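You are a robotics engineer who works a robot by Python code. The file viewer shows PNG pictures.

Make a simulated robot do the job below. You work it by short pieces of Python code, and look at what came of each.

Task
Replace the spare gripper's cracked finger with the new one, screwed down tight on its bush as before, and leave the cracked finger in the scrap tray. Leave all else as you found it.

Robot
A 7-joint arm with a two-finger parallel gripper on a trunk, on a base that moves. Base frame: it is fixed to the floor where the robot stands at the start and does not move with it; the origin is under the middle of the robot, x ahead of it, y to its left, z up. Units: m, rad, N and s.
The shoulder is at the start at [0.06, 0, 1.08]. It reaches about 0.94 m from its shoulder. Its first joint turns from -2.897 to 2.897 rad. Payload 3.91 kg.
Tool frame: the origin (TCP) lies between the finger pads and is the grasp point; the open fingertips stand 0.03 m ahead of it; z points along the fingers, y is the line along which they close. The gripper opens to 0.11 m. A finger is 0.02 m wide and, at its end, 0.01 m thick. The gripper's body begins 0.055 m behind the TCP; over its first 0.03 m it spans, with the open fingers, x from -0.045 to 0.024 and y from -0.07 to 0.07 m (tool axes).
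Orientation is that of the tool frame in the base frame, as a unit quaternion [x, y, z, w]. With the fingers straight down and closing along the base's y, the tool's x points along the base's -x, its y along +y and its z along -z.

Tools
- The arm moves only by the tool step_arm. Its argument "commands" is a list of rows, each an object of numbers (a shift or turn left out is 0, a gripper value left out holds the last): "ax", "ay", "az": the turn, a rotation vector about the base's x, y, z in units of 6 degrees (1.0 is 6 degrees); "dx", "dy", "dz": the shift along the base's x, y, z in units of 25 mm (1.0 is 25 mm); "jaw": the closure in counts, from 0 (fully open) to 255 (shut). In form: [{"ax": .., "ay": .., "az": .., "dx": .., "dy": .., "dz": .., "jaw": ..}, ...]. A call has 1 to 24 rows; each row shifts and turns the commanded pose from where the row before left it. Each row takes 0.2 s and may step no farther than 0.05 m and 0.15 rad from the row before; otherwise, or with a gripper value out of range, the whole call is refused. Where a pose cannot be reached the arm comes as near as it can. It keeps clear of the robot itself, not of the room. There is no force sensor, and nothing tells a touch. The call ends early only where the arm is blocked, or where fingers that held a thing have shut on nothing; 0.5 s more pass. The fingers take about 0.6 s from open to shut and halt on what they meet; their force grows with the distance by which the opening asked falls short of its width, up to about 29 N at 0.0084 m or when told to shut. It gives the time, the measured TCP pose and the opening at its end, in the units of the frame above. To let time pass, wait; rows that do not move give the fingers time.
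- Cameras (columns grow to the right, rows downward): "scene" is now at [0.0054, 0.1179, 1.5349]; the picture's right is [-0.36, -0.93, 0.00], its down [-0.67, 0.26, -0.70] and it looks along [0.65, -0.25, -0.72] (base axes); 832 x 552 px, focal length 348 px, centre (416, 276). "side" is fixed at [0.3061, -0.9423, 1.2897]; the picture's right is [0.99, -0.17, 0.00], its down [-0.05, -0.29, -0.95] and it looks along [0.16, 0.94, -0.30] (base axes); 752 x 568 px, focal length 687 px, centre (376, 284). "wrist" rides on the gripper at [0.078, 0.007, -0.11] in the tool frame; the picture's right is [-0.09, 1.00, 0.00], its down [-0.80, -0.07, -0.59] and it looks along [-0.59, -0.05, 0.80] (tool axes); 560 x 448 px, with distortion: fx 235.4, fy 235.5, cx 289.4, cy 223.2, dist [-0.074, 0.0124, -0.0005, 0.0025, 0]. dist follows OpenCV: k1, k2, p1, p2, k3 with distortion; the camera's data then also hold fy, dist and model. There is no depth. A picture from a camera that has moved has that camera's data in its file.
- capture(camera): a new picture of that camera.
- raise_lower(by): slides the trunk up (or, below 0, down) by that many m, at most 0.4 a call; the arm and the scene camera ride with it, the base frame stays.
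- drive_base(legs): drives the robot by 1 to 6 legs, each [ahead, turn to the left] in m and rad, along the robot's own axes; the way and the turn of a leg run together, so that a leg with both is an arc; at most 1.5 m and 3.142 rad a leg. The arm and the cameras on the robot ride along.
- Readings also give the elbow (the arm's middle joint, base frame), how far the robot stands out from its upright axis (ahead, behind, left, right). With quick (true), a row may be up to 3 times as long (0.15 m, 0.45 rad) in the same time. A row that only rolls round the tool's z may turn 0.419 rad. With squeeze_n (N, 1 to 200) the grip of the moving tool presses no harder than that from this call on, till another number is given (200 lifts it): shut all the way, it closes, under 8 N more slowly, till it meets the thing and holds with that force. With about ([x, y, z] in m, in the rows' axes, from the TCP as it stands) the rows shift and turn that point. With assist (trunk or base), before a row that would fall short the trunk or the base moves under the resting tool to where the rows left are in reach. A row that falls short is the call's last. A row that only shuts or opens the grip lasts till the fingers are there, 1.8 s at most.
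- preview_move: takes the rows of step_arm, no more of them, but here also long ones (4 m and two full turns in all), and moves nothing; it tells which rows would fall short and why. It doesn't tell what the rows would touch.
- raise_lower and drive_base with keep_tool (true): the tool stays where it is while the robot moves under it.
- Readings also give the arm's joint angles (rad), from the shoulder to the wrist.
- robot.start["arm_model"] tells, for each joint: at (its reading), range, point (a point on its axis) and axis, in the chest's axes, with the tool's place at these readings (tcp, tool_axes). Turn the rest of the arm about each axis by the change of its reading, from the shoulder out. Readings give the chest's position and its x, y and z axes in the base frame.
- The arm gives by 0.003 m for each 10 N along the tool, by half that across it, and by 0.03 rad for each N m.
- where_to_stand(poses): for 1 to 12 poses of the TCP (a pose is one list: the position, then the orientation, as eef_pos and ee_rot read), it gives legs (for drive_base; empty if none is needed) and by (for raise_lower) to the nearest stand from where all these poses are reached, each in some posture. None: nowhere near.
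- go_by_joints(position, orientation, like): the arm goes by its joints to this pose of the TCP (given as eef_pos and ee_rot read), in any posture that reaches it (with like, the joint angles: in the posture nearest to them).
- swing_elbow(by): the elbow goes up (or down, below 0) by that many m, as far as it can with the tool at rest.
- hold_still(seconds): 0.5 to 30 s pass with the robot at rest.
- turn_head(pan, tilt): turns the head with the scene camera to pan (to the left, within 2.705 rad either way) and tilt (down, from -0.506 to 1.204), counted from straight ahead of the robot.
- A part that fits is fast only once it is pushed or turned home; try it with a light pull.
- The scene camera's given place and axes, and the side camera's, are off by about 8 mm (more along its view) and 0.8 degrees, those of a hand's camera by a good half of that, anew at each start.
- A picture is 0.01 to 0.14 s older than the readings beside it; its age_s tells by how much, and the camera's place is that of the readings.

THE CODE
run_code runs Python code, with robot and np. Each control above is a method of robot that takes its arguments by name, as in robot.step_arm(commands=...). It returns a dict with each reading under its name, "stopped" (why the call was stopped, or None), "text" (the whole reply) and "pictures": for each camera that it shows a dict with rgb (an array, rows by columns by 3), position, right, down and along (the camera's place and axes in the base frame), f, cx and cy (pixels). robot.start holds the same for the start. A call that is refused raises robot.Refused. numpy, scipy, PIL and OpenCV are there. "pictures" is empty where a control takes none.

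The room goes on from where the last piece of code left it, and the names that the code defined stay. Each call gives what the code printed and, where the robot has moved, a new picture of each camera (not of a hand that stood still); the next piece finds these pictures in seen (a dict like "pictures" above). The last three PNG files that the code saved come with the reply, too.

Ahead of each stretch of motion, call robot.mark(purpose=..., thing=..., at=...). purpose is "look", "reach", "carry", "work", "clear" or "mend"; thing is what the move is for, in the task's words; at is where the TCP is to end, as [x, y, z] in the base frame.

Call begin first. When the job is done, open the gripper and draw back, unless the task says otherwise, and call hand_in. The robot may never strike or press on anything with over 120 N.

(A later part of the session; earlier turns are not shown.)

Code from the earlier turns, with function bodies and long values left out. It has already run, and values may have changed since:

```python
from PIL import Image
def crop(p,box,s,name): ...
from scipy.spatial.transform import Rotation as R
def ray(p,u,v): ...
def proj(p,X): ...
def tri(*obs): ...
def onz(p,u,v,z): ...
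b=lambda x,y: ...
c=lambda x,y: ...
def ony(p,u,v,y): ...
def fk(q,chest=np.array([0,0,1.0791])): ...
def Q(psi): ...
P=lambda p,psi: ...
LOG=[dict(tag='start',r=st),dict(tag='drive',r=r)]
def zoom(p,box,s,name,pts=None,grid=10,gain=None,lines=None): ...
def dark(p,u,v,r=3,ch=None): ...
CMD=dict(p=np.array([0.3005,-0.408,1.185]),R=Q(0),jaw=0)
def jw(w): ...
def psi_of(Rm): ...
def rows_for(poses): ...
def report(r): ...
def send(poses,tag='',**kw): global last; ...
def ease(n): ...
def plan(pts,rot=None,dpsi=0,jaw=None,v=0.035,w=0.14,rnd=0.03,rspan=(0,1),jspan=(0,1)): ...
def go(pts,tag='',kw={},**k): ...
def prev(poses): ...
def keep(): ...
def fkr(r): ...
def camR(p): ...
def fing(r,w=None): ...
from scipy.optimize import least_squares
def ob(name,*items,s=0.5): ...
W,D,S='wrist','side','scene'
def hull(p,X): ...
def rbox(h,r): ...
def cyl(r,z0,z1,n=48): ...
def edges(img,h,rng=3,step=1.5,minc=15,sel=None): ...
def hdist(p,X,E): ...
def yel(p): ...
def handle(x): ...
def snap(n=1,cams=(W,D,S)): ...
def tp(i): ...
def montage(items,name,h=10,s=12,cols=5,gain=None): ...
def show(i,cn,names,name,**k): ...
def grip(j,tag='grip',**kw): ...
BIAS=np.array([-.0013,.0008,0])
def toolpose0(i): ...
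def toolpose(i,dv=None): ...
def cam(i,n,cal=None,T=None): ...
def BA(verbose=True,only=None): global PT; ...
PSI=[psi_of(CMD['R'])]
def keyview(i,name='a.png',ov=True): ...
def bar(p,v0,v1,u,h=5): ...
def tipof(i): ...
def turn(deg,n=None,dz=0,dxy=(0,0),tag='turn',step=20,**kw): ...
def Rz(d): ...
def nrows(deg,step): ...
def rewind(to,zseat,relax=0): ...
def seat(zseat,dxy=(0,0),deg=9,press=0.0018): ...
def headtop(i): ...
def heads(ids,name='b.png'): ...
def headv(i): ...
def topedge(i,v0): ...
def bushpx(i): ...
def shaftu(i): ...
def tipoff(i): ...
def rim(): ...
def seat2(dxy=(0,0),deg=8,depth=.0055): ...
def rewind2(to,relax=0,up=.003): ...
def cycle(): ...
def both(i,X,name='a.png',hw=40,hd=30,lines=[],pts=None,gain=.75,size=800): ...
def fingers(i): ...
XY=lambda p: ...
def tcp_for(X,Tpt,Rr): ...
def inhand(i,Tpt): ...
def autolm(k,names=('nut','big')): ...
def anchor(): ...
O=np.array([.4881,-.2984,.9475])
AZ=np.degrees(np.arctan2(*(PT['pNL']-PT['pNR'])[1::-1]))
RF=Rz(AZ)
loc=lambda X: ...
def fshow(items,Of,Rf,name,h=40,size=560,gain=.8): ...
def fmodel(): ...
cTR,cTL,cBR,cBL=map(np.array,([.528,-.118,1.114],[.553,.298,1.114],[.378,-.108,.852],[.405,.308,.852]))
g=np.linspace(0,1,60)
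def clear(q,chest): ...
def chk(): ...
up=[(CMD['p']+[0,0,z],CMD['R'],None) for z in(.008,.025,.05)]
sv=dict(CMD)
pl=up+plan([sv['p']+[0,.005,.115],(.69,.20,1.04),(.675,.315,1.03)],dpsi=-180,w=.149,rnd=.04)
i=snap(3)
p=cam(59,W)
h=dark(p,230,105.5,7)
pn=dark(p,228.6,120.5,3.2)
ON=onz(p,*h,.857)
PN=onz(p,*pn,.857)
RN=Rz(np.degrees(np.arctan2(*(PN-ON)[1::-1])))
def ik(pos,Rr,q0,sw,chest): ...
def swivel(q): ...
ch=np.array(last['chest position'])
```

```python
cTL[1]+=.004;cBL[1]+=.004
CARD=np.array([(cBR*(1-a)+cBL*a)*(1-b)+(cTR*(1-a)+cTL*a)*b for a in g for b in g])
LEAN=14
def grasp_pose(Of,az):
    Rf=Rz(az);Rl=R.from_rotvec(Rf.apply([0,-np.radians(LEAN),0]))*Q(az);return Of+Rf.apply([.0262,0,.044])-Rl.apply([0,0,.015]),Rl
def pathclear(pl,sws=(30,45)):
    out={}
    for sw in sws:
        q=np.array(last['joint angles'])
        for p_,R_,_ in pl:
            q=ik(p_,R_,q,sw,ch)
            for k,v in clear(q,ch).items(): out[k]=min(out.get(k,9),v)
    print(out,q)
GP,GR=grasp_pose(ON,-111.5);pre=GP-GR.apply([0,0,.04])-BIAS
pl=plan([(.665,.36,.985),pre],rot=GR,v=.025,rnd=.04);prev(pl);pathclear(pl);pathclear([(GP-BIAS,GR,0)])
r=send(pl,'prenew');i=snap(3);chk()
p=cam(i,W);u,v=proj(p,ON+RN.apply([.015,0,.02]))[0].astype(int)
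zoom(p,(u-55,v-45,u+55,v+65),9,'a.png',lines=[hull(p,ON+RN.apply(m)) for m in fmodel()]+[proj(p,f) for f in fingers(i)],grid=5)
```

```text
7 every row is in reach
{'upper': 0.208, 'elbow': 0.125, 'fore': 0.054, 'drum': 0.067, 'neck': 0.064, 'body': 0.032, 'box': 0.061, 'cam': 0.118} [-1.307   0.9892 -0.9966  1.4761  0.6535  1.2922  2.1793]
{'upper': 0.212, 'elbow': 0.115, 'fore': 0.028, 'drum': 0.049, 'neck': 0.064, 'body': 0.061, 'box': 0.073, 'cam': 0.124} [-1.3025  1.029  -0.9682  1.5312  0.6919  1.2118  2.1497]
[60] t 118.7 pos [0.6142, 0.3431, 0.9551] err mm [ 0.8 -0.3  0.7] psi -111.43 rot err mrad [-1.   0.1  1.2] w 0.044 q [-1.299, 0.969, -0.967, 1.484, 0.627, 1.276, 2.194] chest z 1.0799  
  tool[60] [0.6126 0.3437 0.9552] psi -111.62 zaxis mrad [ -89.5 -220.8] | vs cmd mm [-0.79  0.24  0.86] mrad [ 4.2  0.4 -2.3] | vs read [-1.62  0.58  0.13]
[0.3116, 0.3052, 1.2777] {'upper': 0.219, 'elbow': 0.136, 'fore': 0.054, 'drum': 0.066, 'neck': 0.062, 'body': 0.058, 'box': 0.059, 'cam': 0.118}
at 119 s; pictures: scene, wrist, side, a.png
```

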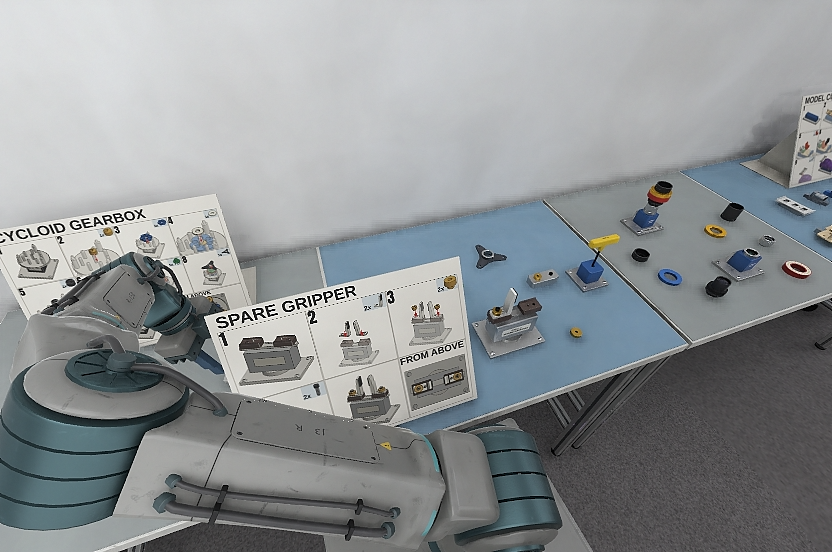

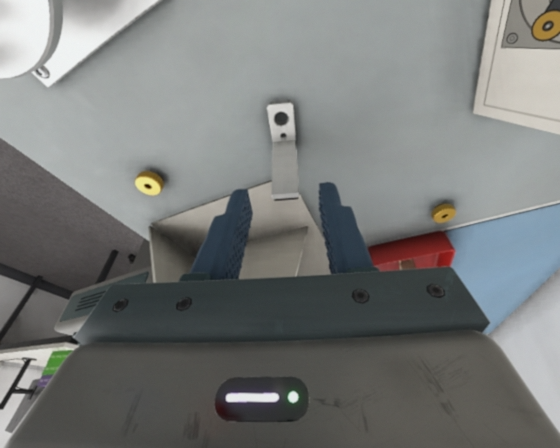

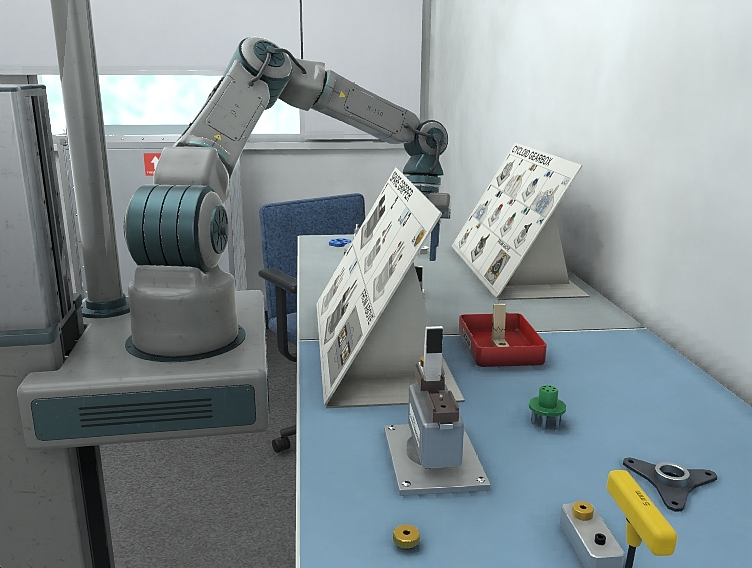

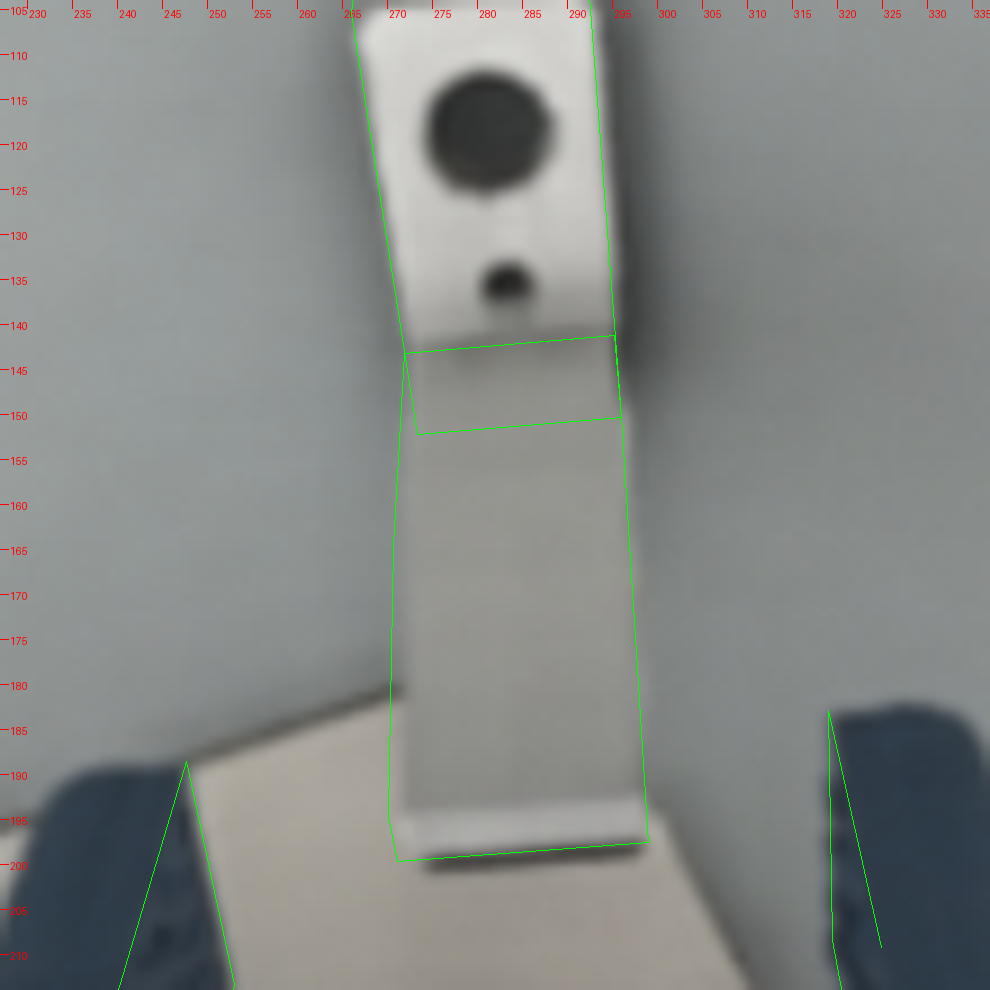

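```python
p=cam(60,W);h2=dark(p,281.2,118.6,9.5);print(h2,tri((p,*h2),(cam(59,W),*h)))
ON2=onz(p,*h2,.857);print(ON2-ON)
GP,GR=grasp_pose(ON2,-111.5);anchor()
r=go([GP-BIAS],'newdown',v=.012);i=snap(3);chk();iN0=i
p=cam(i,W);h3=dark(p,*proj(p,ON2)[0],11);t,Rt=toolpose(i);print(h3,onz(p,*h3,.857),Rt.inv().apply(onz(p,*h3,.857)-t))
assert abs(Rt.inv().apply(onz(p,*h3,.857)-t)[1])<.0015
r=grip(255,'gripnew',squeeze_n=200);i=snap(3);iN1=i
p=cam(i,W);h4=dark(p,*h3,11);print(h4)
fshow([(iN0,W,70),(iN1,W,70)],ON2,RN,'a.png',size=800)
```

```text
(np.float64(281.11), np.float64(118.77)) (array([0.617 , 0.3563, 0.8575]), [0.0001, 0.0001])
[ 0.0001 -0.0001  0.    ]
[61] t 120.1 pos [0.6085, 0.3349, 0.9129] err mm [-1.5  0.6 -2.7] psi -111.43 rot err mrad [0.7 1.2 1. ] w 0.044 q [-1.29, 1.009, -0.927, 1.538, 0.66, 1.187, 2.173] chest z 1.0799  
  tool[61] [0.6074 0.3356 0.9134] psi -111.62 zaxis mrad [ -91.  -221.7] | vs cmd mm [-2.62  1.34 -2.2 ] mrad [ 3.3  1.9 -2.4] | vs read [-1.15  0.74  0.46]
[0.3184, 0.3134, 1.2624] {'upper': 0.219, 'elbow': 0.119, 'fore': 0.03, 'drum': 0.048, 'neck': 0.063, 'body': 0.061, 'box': 0.072, 'cam': 0.124}
(np.float64(281.23), np.float64(136.19)) [0.6162 0.3559 0.857 ] [0.0349 0.0009 0.0494]
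[62] t 121.1 pos [0.6091, 0.3338, 0.913] err mm [-0.9 -0.5 -2.6] psi -111.43 rot err mrad [ 1.8 -0.4  1.1] w 0.0191 q [-1.29, 1.007, -0.927, 1.541, 0.66, 1.185, 2.171] chest z 1.0799  
  tool[62] [0.6071 0.3343 0.9127] psi -111.66 zaxis mrad [ -89.3 -221. ] | vs cmd mm [-2.85  0.03 -2.82] mrad [ 4.  -0.  -2.9] | vs read [-1.98  0.53 -0.27]
(np.float64(280.37), np.float64(135.47))
at 121 s; pictures: scene, wrist, side, a.png
```

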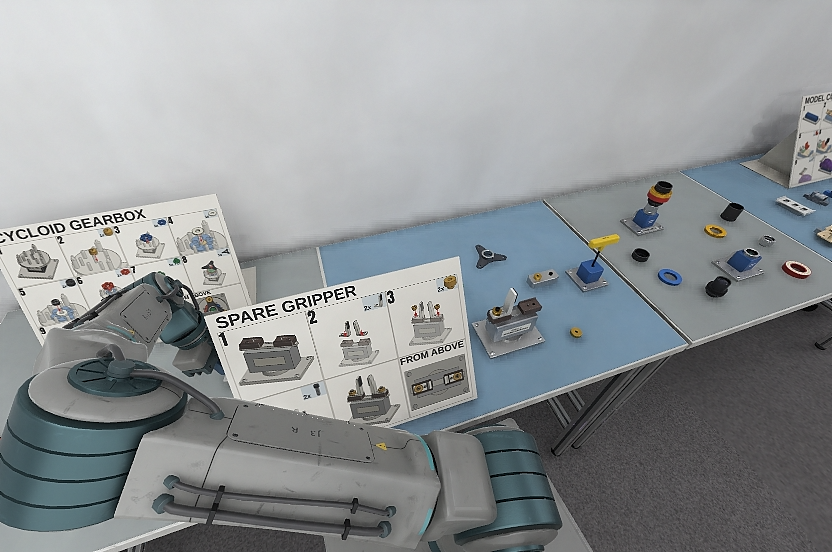

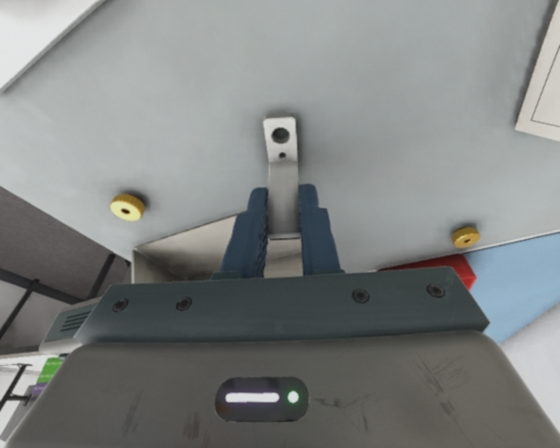

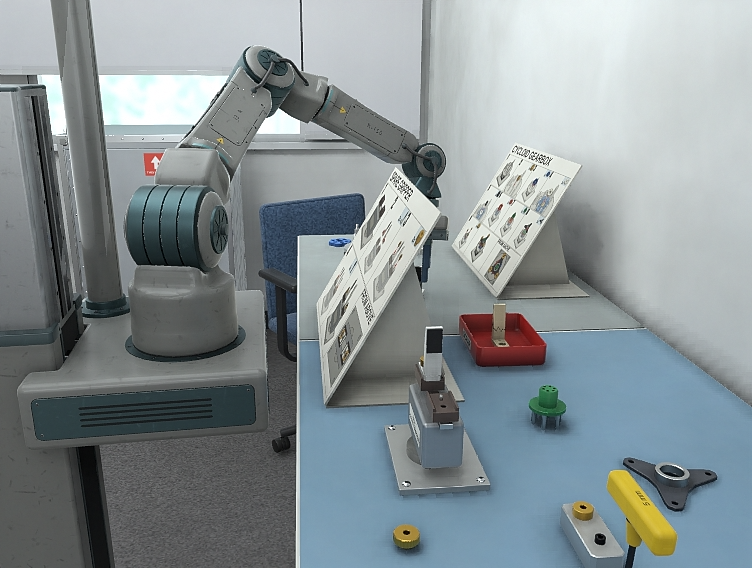

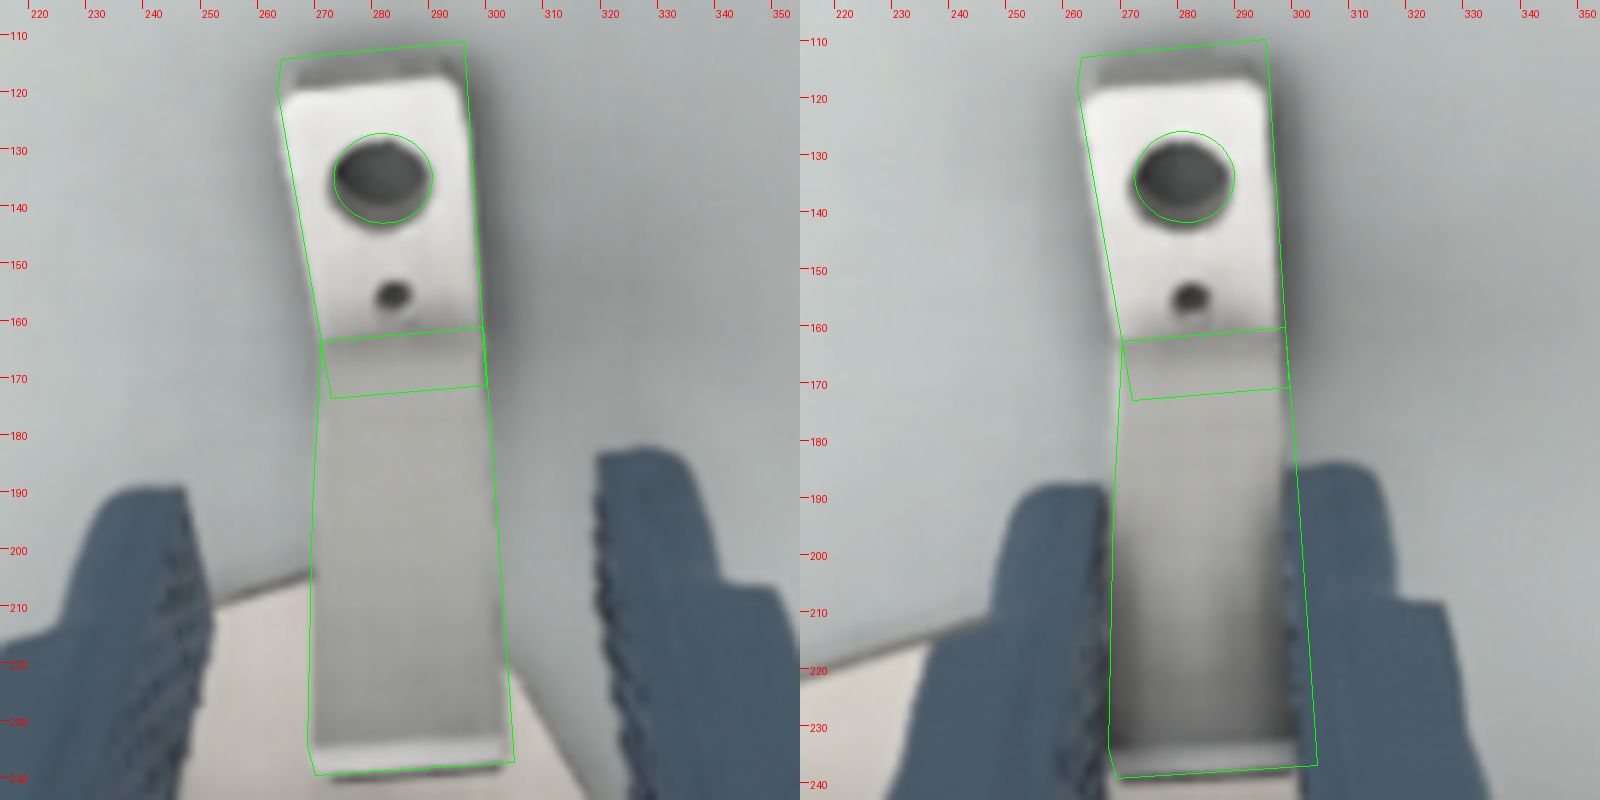

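```python
BA(only=['thole','pintop','foothole','bushtop','head']);print(loc(PT['thole']),loc(PT['pintop']),loc(PT['foothole']),loc(PT['bushtop']))
t,Rt=toolpose(iN1);p=cam(iN1,W)
FT=Rt.inv().apply(onz(p,*h4,.8572)-t);FR=Rt.inv()*Rz(psi_of(Rt));print(FT,FR.as_matrix())
Rgoal=RF*FR.inv();Rcmd=Rz(AZ+111.6)*CMD['R'];print((Rgoal*Rcmd.inv()).as_rotvec())
anchor();tgt=tcp_for(O+[0,0,.011],FT,Rgoal)
robot.mark(purpose="carry",thing="new finger",at=[float(v) for v in tgt-[0,0,.011]])
pl1=plan([CMD['p']+[.004,.008,.045],(.668,.358,.99)],v=.03);sv=dict(CMD);CMD['p']=pl1[-1][0]
pl2=plan([(.695,.30,1.07),(.685,-.04,1.07),(.655,-.275,1.05),tgt+[.03,0,.02]],dpsi=AZ+111.6,w=.149,rnd=.07,rspan=(0,.97));CMD.update(sv)
pathclear(pl1+pl2,(15,45));prev(pl1+pl2)
```

```text
wrist [ 3.0116 -4.9711  4.9483 -2.2366 -1.635  -1.7175] +- [0.2 0.4 0.6 1.1 0.9 1. ]
side [-4.3073 -0.7592  3.6849 -5.3465  3.0297 -0.9328] +- [1.6 1.7 1.  2.6 2.1 1.6]
scene [-1.0065  6.2344 -3.9831 -3.6977  5.3999  7.1397] +- [2.9 3.  3.  3.  3.1 3.6]
fp [-0.465   0.7653 -0.1206] rms 0.4640143099807222
bushtop [ 0.4882 -0.2984  0.9566] [0.2 0.5 1. ]
foothole [ 0.4882 -0.2986  0.9476] [0.3 0.5 1. ]
head [ 0.488  -0.2985  0.96  ] [0.2 0.3 0.8]
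pintop [ 0.4889 -0.2839  0.9455] [0.3 0.6 1. ]
thole [ 0.4879 -0.299   0.9411] [0.3 0.5 1. ]
[-0.5631  0.1767 -6.3617] [14.5259  0.1797 -1.9895] [-0.2015 -0.0867  0.1009] [ 0.032  -0.054   9.0935]
[0.0357 0.0005 0.0484] [[-0.9712 -0.0002 -0.2383]
 [ 0.0002  1.     -0.0014]
 [ 0.2383 -0.0014 -0.9712]]
[-0.0038 -0.0012 -0.0019]
{'upper': 0.143, 'elbow': 0.106, 'fore': 0.03, 'drum': 0.05, 'neck': 0.062, 'body': 0.044, 'box': 0.064, 'cam': 0.04} [-0.1474  0.7629 -1.3278  1.9073  0.8532  1.4062 -3.0102]
32 every row is in reach
at 121 s; pictures: scene, wrist, side
```

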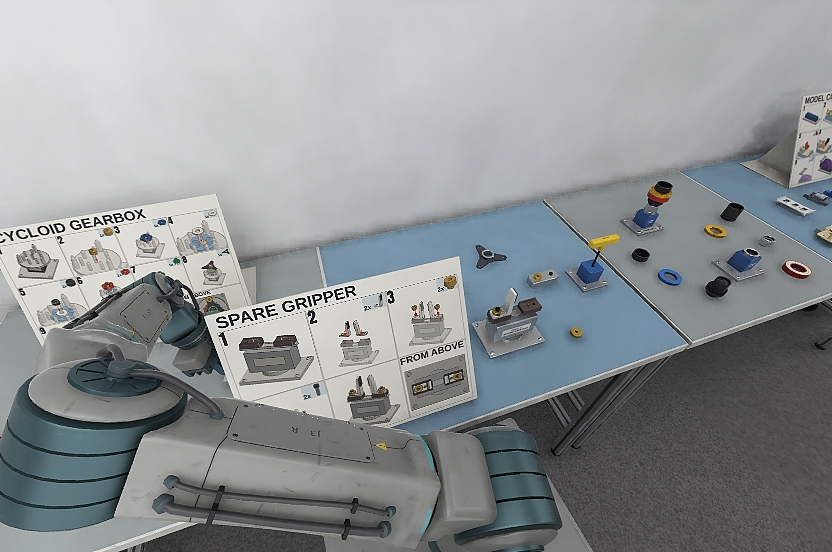

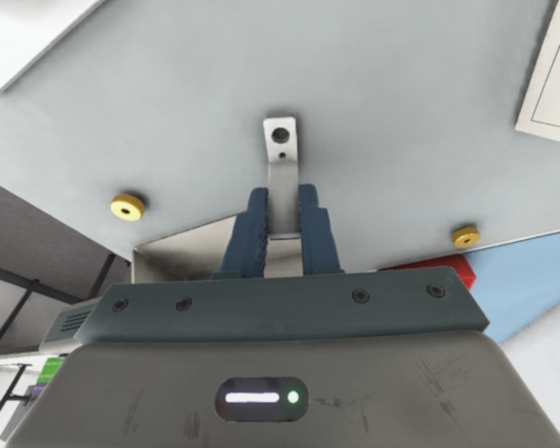

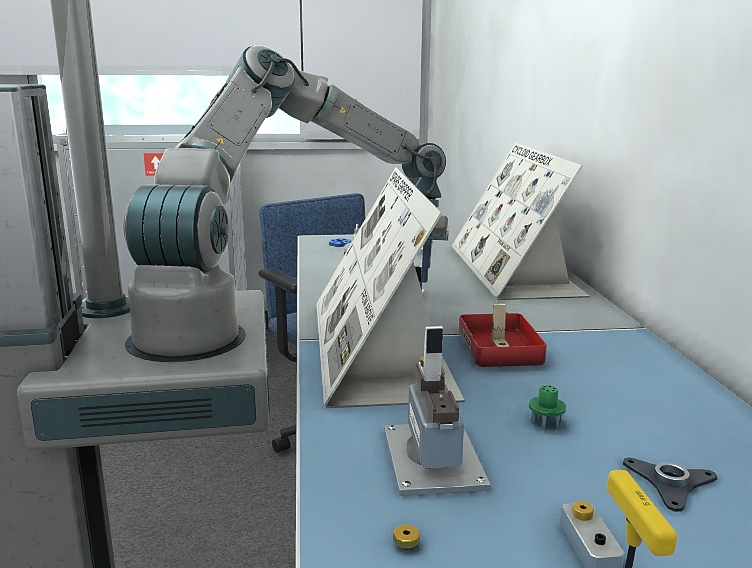

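```python
allp=pl1+pl2;k=len(allp)-24
r=send(allp[:k],'newcarry');chk();assert r['width']>.017
r=send(allp[k:],'newcarry');PSI[0]=AZ;i=snap(3);chk();iN2=i
def fpose(i): t,Rt=toolpose(i);return t+Rt.apply(FT),Rt*FR
print(dark(cam(i,W),*h4,11))
fshow([(i,W,75),(i,D,50)],*fpose(i),'a.png',size=800)
show(i,W,['thole','pintop','pNR','pFR'],'b.png')
```

```text
[63] t 123.2 pos [0.679, 0.3401, 1.0166] err mm [2.4 0.6 1.1] psi -103.00 rot err mrad [-3.7  1.1 -0.1] w 0.0191 q [-1.141, 0.981, -0.965, 1.206, 0.56, 1.438, 2.066] chest z 1.0807  
[0.3597, 0.2856, 1.2776] {'upper': 0.19, 'elbow': 0.12, 'fore': 0.096, 'drum': 0.142, 'neck': 0.104, 'body': 0.068, 'box': 0.1, 'cam': 0.152}
[64] t 128.3 pos [0.5223, -0.2758, 1.0335] err mm [ 1.   0.4 -0.5] psi 86.16 rot err mrad [-1.6  6.7 -2.8] w 0.0191 q [0.452, 0.37, -0.403, 1.908, 0.351, 1.094, -2.541] chest z 1.0802  
  tool[64] [ 0.5213 -0.2759  1.0334] psi 86.14 zaxis mrad [ 12.5 237.1] | vs cmd mm [ 0.01  0.28 -0.66] mrad [-4.4  3.8 -3.6] | vs read [-0.95 -0.09 -0.13]
[0.3423, -0.0882, 1.4216] {'upper': 0.219, 'elbow': 0.232, 'fore': 0.183, 'drum': 0.182, 'neck': 0.14, 'body': 0.141, 'box': 0.117, 'cam': 0.204}
(np.float64(282.51), np.float64(139.73))
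at 128 s; pictures: scene, wrist, side, a.png, b.png
```

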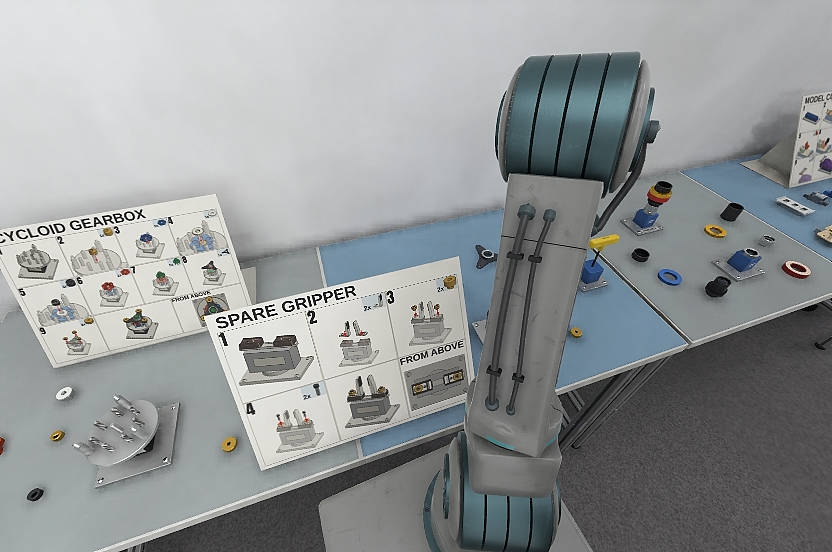

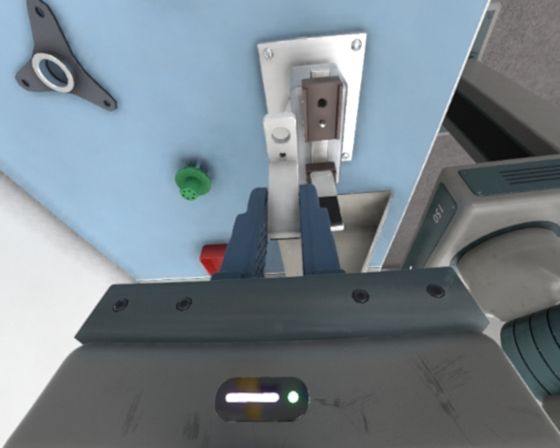

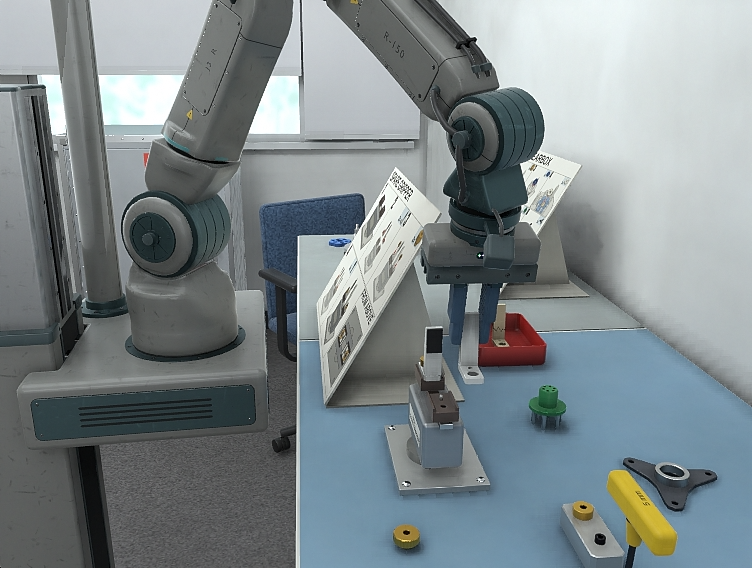

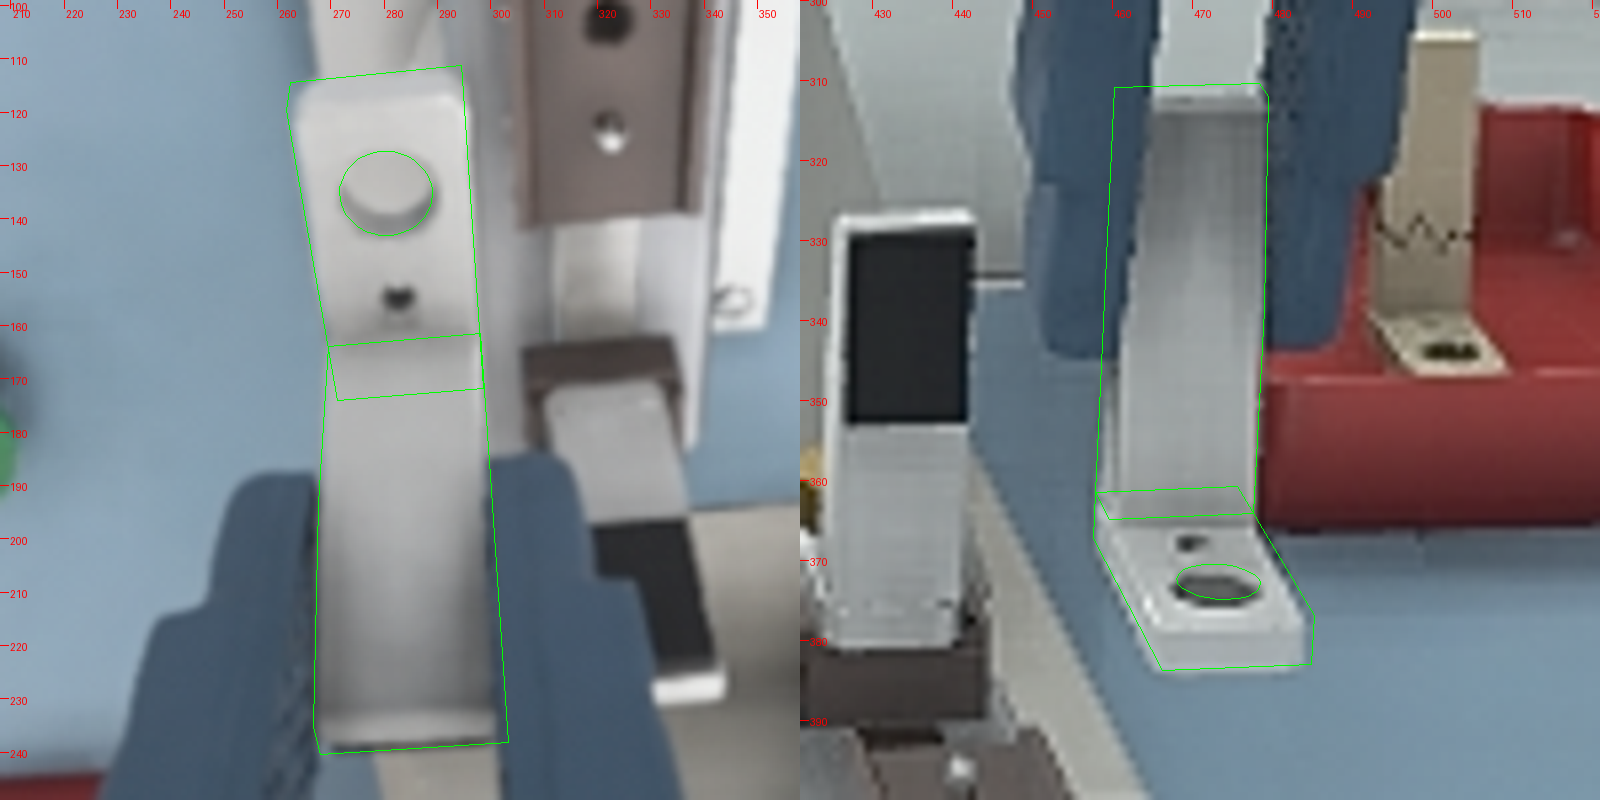

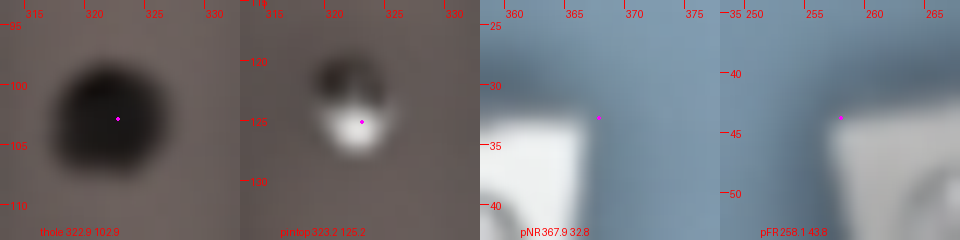

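```python
ob('thole',(64,W,322.3,103.0),s=.35);ob('pintop',(64,W,322.8,125.5),s=.4);ob('pNR',(64,W,366.8,32.3));ob('pFR',(64,W,256.9,44.0))
ob('Tnew',(64,W,280.4,135.5),(64,D,473.0,373.5),s=.3)
BA(only=['Tnew','thole','pintop']);print(FT);FT=.5*(FT+PT['Tnew'])
O=np.array([.4881,-.2985,.9476])
Of,Rf=fpose(64);print(loc(Of),(Rf*RF.inv()).as_rotvec()*1e3)
anchor();dR=RF*Rf.inv();Rg=dR*CMD['R'];t,Rt=toolpose(64)
tgt=tcp_for(O+[0,0,.0095],FT,dR*Rt)
r=go([tgt+[0,0,.012],tgt],'newhover',rot=Rg,v=.011,rnd=.012);i=snap(3)
Of,Rf=fpose(i);print(loc(Of),(Rf*RF.inv()).as_rotvec()*1e3)
both(i,O+[0,.005,.005],hw=35,hd=25,lines=[Of+Rf.apply(cyl(.0055,0,1e-5))],pts=[PT['thole'],PT['pintop']],gain=1)
show(i,W,['pNR','pFR','thole'],'b.png')
```

```text
wrist [ 3.0085 -4.9708  4.9428 -2.216  -1.6764 -1.3244] +- [0.2 0.4 0.6 1.1 0.9 0.9]
side [-4.5952 -0.6266  3.6791 -5.1713  3.4251 -1.1853] +- [1.6 1.7 1.  2.5 2.1 1.6]
scene [-1.0708  6.1566 -3.918  -3.6849  5.4952  7.3049] +- [2.9 3.  3.  3.  3.1 3.6]
fp [-0.4648  0.7689 -0.114 ] rms 0.4692929203520687
Tnew [0.0353 0.0004 0.0497] [0.4 0.2 1.1]
pintop [ 0.4889 -0.2838  0.9455] [0.3 0.5 1. ]
thole [ 0.4879 -0.2989  0.9411] [0.3 0.4 0.9]
[0.0357 0.0005 0.0484]
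[  1.9121 -30.7296  29.6582] [-0.5258  5.2288 -1.7757]
[65] t 129.9 pos [0.4912, -0.2758, 1.0137] err mm [-0.1  0.8  0.5] psi 86.16 rot err mrad [-2.4  0.8 -5.9] w 0.0191 q [0.49, 0.349, -0.407, 2.007, 0.356, 1.021, -2.613] chest z 1.0801  
  tool[65] [ 0.4906 -0.2751  1.0141] psi 86.20 zaxis mrad [ 18.8 234.2] | vs cmd mm [-0.64  1.48  0.88] mrad [-7.9  2.5 -5.2] | vs read [-0.57  0.67  0.41]
[ 0.5273 -0.6807 10.4628] [-3.5953 -1.5821 -1.4875]
at 130 s; pictures: scene, wrist, side, a.png, b.png
```

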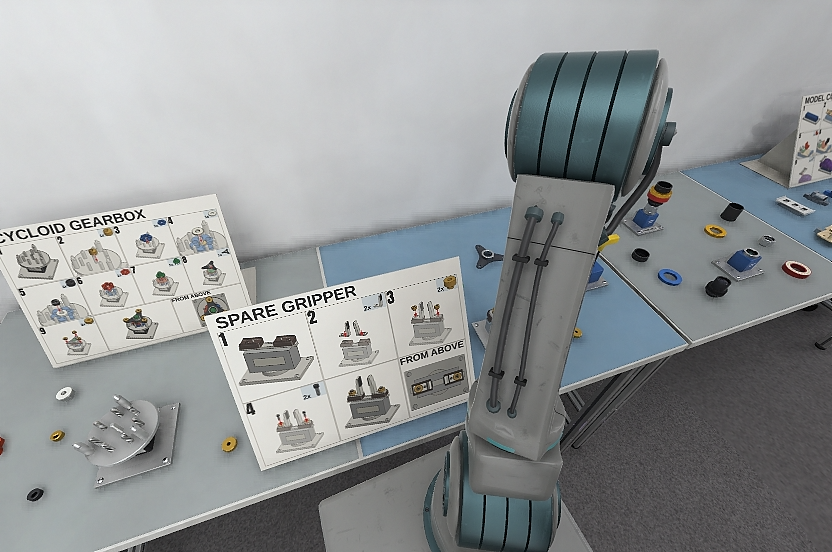

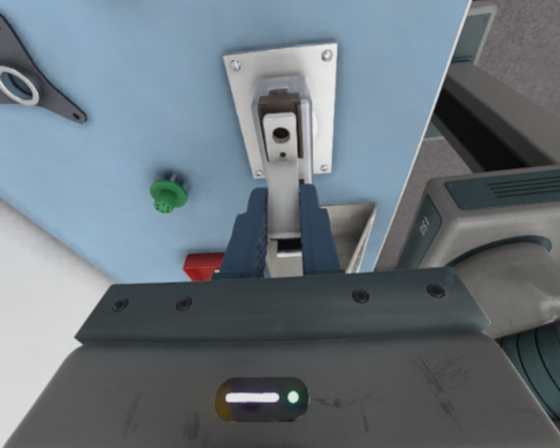

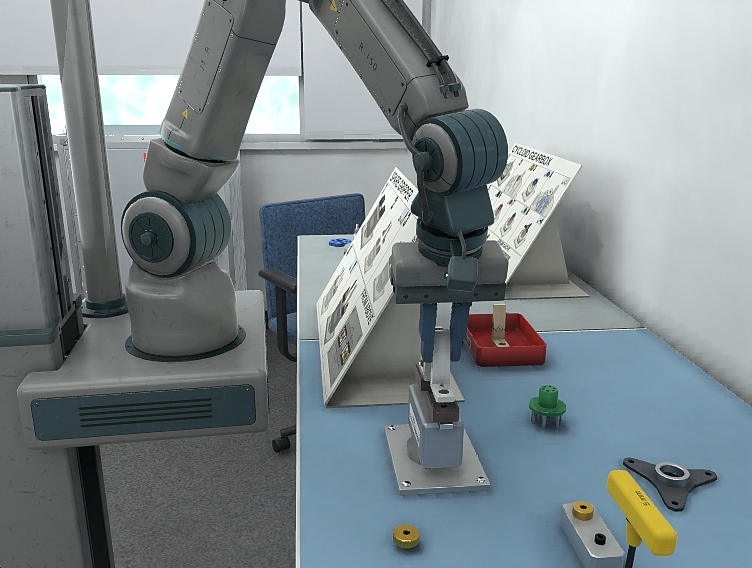

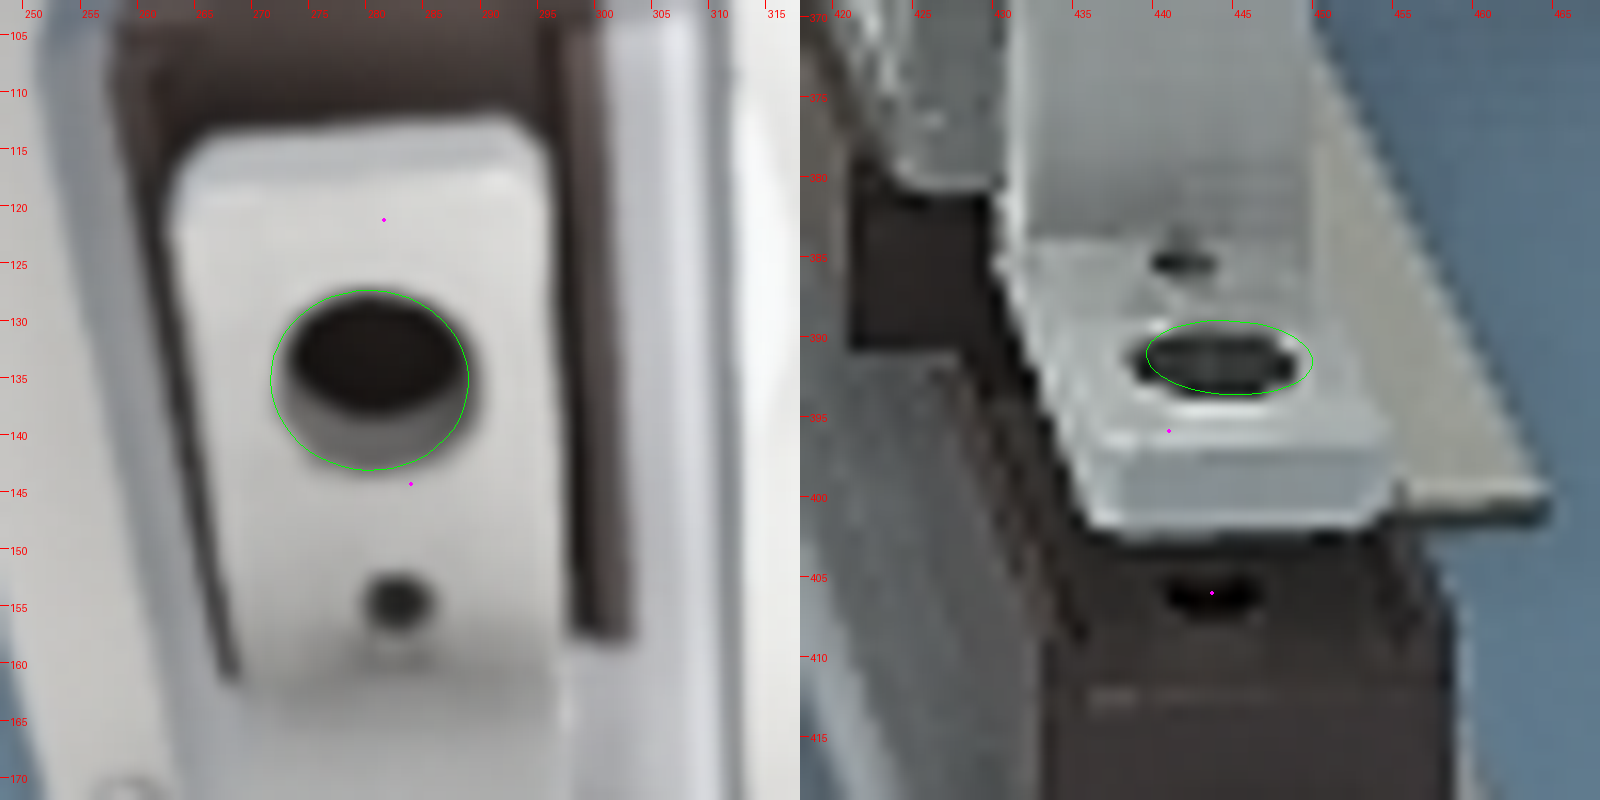

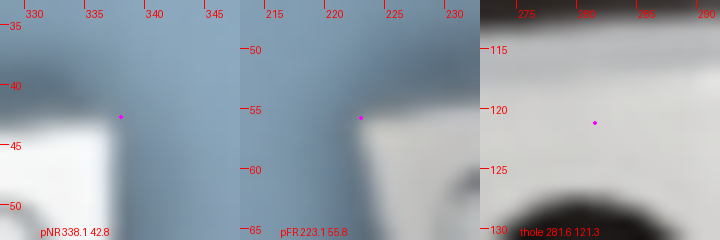

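```python
anchor();p=CMD['p']+[.0001,-.0005,0]
r=send([(p-[0,0,z],CMD['R'],None) for z in(.002,.004,.0055,.007,.0085)],'newseat');i=snap(3)
Of,Rf=fpose(i);print(loc(Of),(Rf*RF.inv()).as_rotvec()*1e3,dark(cam(i,D),*proj(cam(i,D),Of)[0],6))
both(i,O+[0,.005,.002],hw=35,hd=25,lines=[Of+Rf.apply(cyl(.0055,0,1e-5))],pts=[PT['thole'],PT['pintop']],gain=1)
```

```text
[66] t 131.0 pos [0.4908, -0.2752, 1.0057] err mm [-1.2  1.2  0.1] psi 86.08 rot err mrad [-9.4  8.2 -6.5] w 0.0191 q [0.494, 0.363, -0.403, 2.014, 0.36, 0.998, -2.618] chest z 1.08  
  tool[66] [ 0.4896 -0.2755  1.0061] psi 86.09 zaxis mrad [ 19.3 230.4] | vs cmd mm [-2.4   0.92  0.46] mrad [-11.8   2.4  -7. ] | vs read [-1.18 -0.31  0.37]
[-0.1374  0.3207  2.5072] [-7.4672 -1.6564 -3.3104] (np.float64(443.3), np.float64(398.65))
at 131 s; pictures: scene, wrist, side, a.png
```

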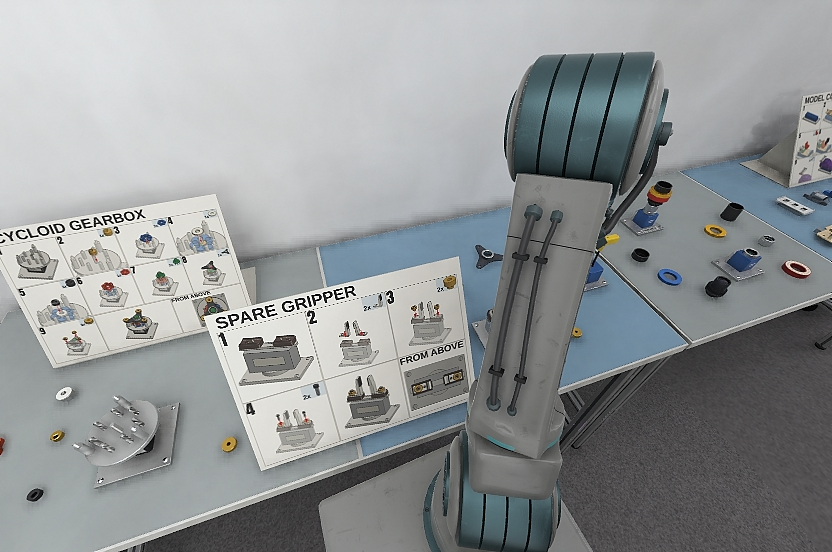

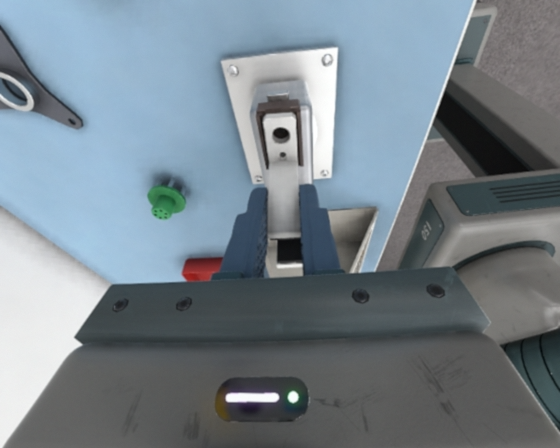

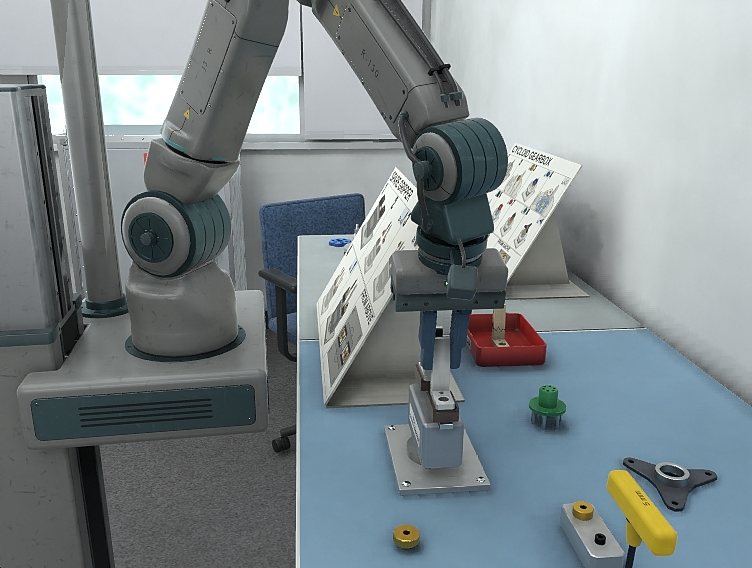

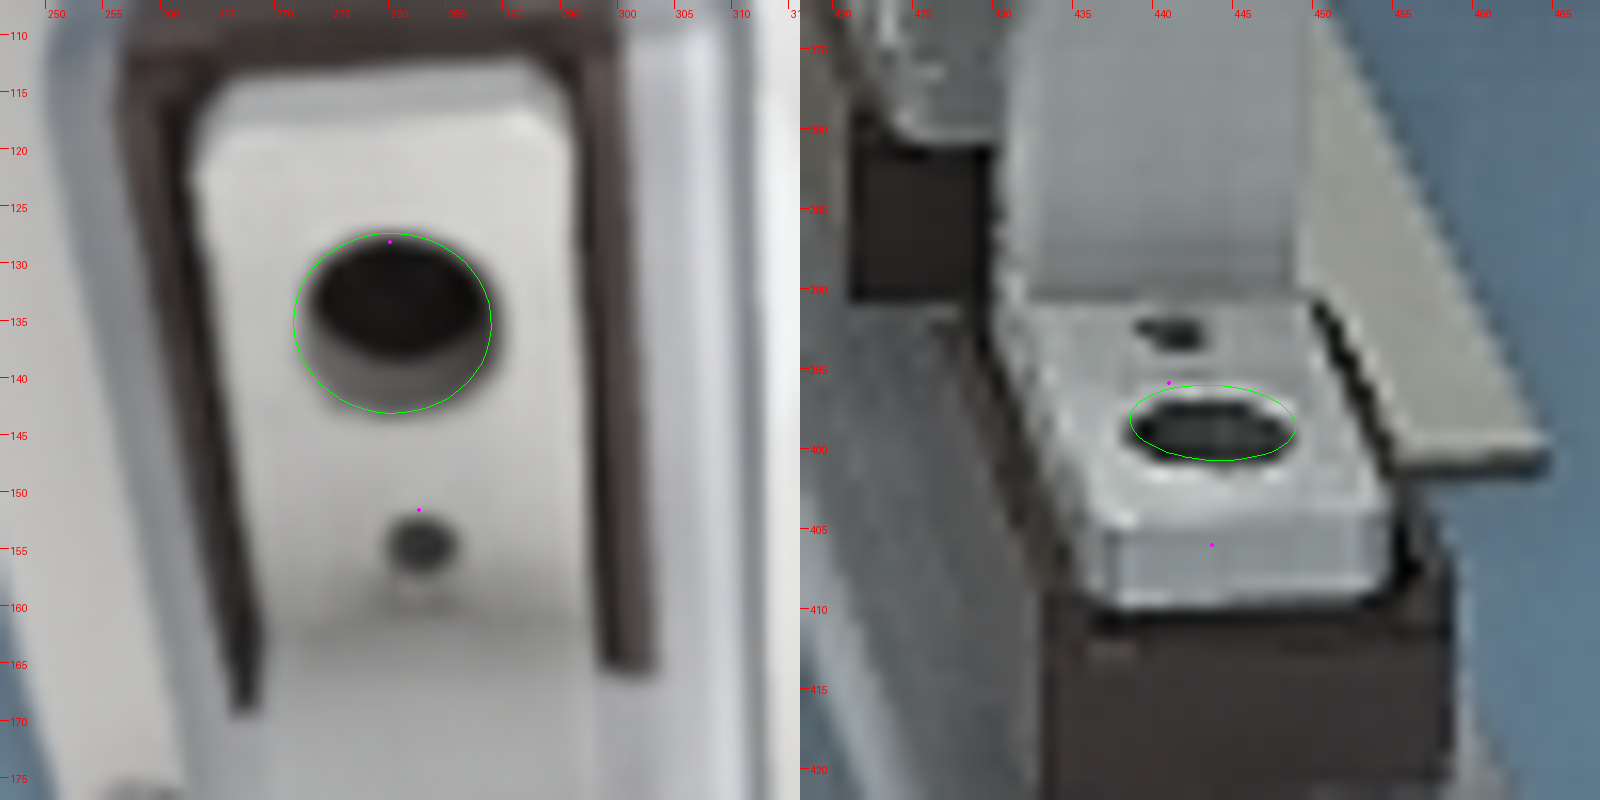

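```python
robot.mark(purpose="work",thing="new finger",at=[float(v) for v in CMD['p']-[0,0,.002]])
p=CMD['p'].copy()
r=send([(p+[.0002,0,-z],CMD['R'],None) for z in(.0015,.003,.0048)],'newpress');i=snap(3)
Of,Rf=fpose(i);print(loc(Of),(Rf*RF.inv()).as_rotvec()*1e3,dark(cam(i,D),*proj(cam(i,D),Of)[0],6),dark(cam(48,D),443.9,400.5,6))
def cmp(ids,box=(420,380,465,420),s=12,name='b.png',cn=D,gain=.8):
    ims=[zoom(LOG[k]['pic'][cn],box,s,None,grid=5,gain=gain) for k in ids];M=Image.new('RGB',(ims[0].width*len(ims),ims[0].height))
    for k,im in enumerate(ims):M.paste(im,(im.width*k,0))
    M.save(name)
both(i,O+[0,.005,.002],hw=35,hd=25,pts=[PT['thole'],PT['pintop']],gain=1);cmp([48,66,i])
```

```text
[67] t 131.7 pos [0.4905, -0.2754, 1.0055] err mm [-1.7  1.   4.7] psi 86.25 rot err mrad [-6.9 -0.7 -4.7] w 0.0191 q [0.499, 0.367, -0.4, 2.012, 0.365, 0.998, -2.627] chest z 1.0799  
  tool[67] [ 0.4896 -0.2756  1.0061] psi 86.36 zaxis mrad [ 21.4 234.3] | vs cmd mm [-2.59  0.87  5.32] mrad [-7.9 -0.8 -2.7] | vs read [-0.86 -0.16  0.64]
[0.0437 0.036  2.4802] [-3.5865 -4.8163  1.0676] (np.float64(443.58), np.float64(399.7)) (np.float64(443.94), np.float64(400.73))
at 132 s; pictures: scene, wrist, side, a.png, b.png
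```

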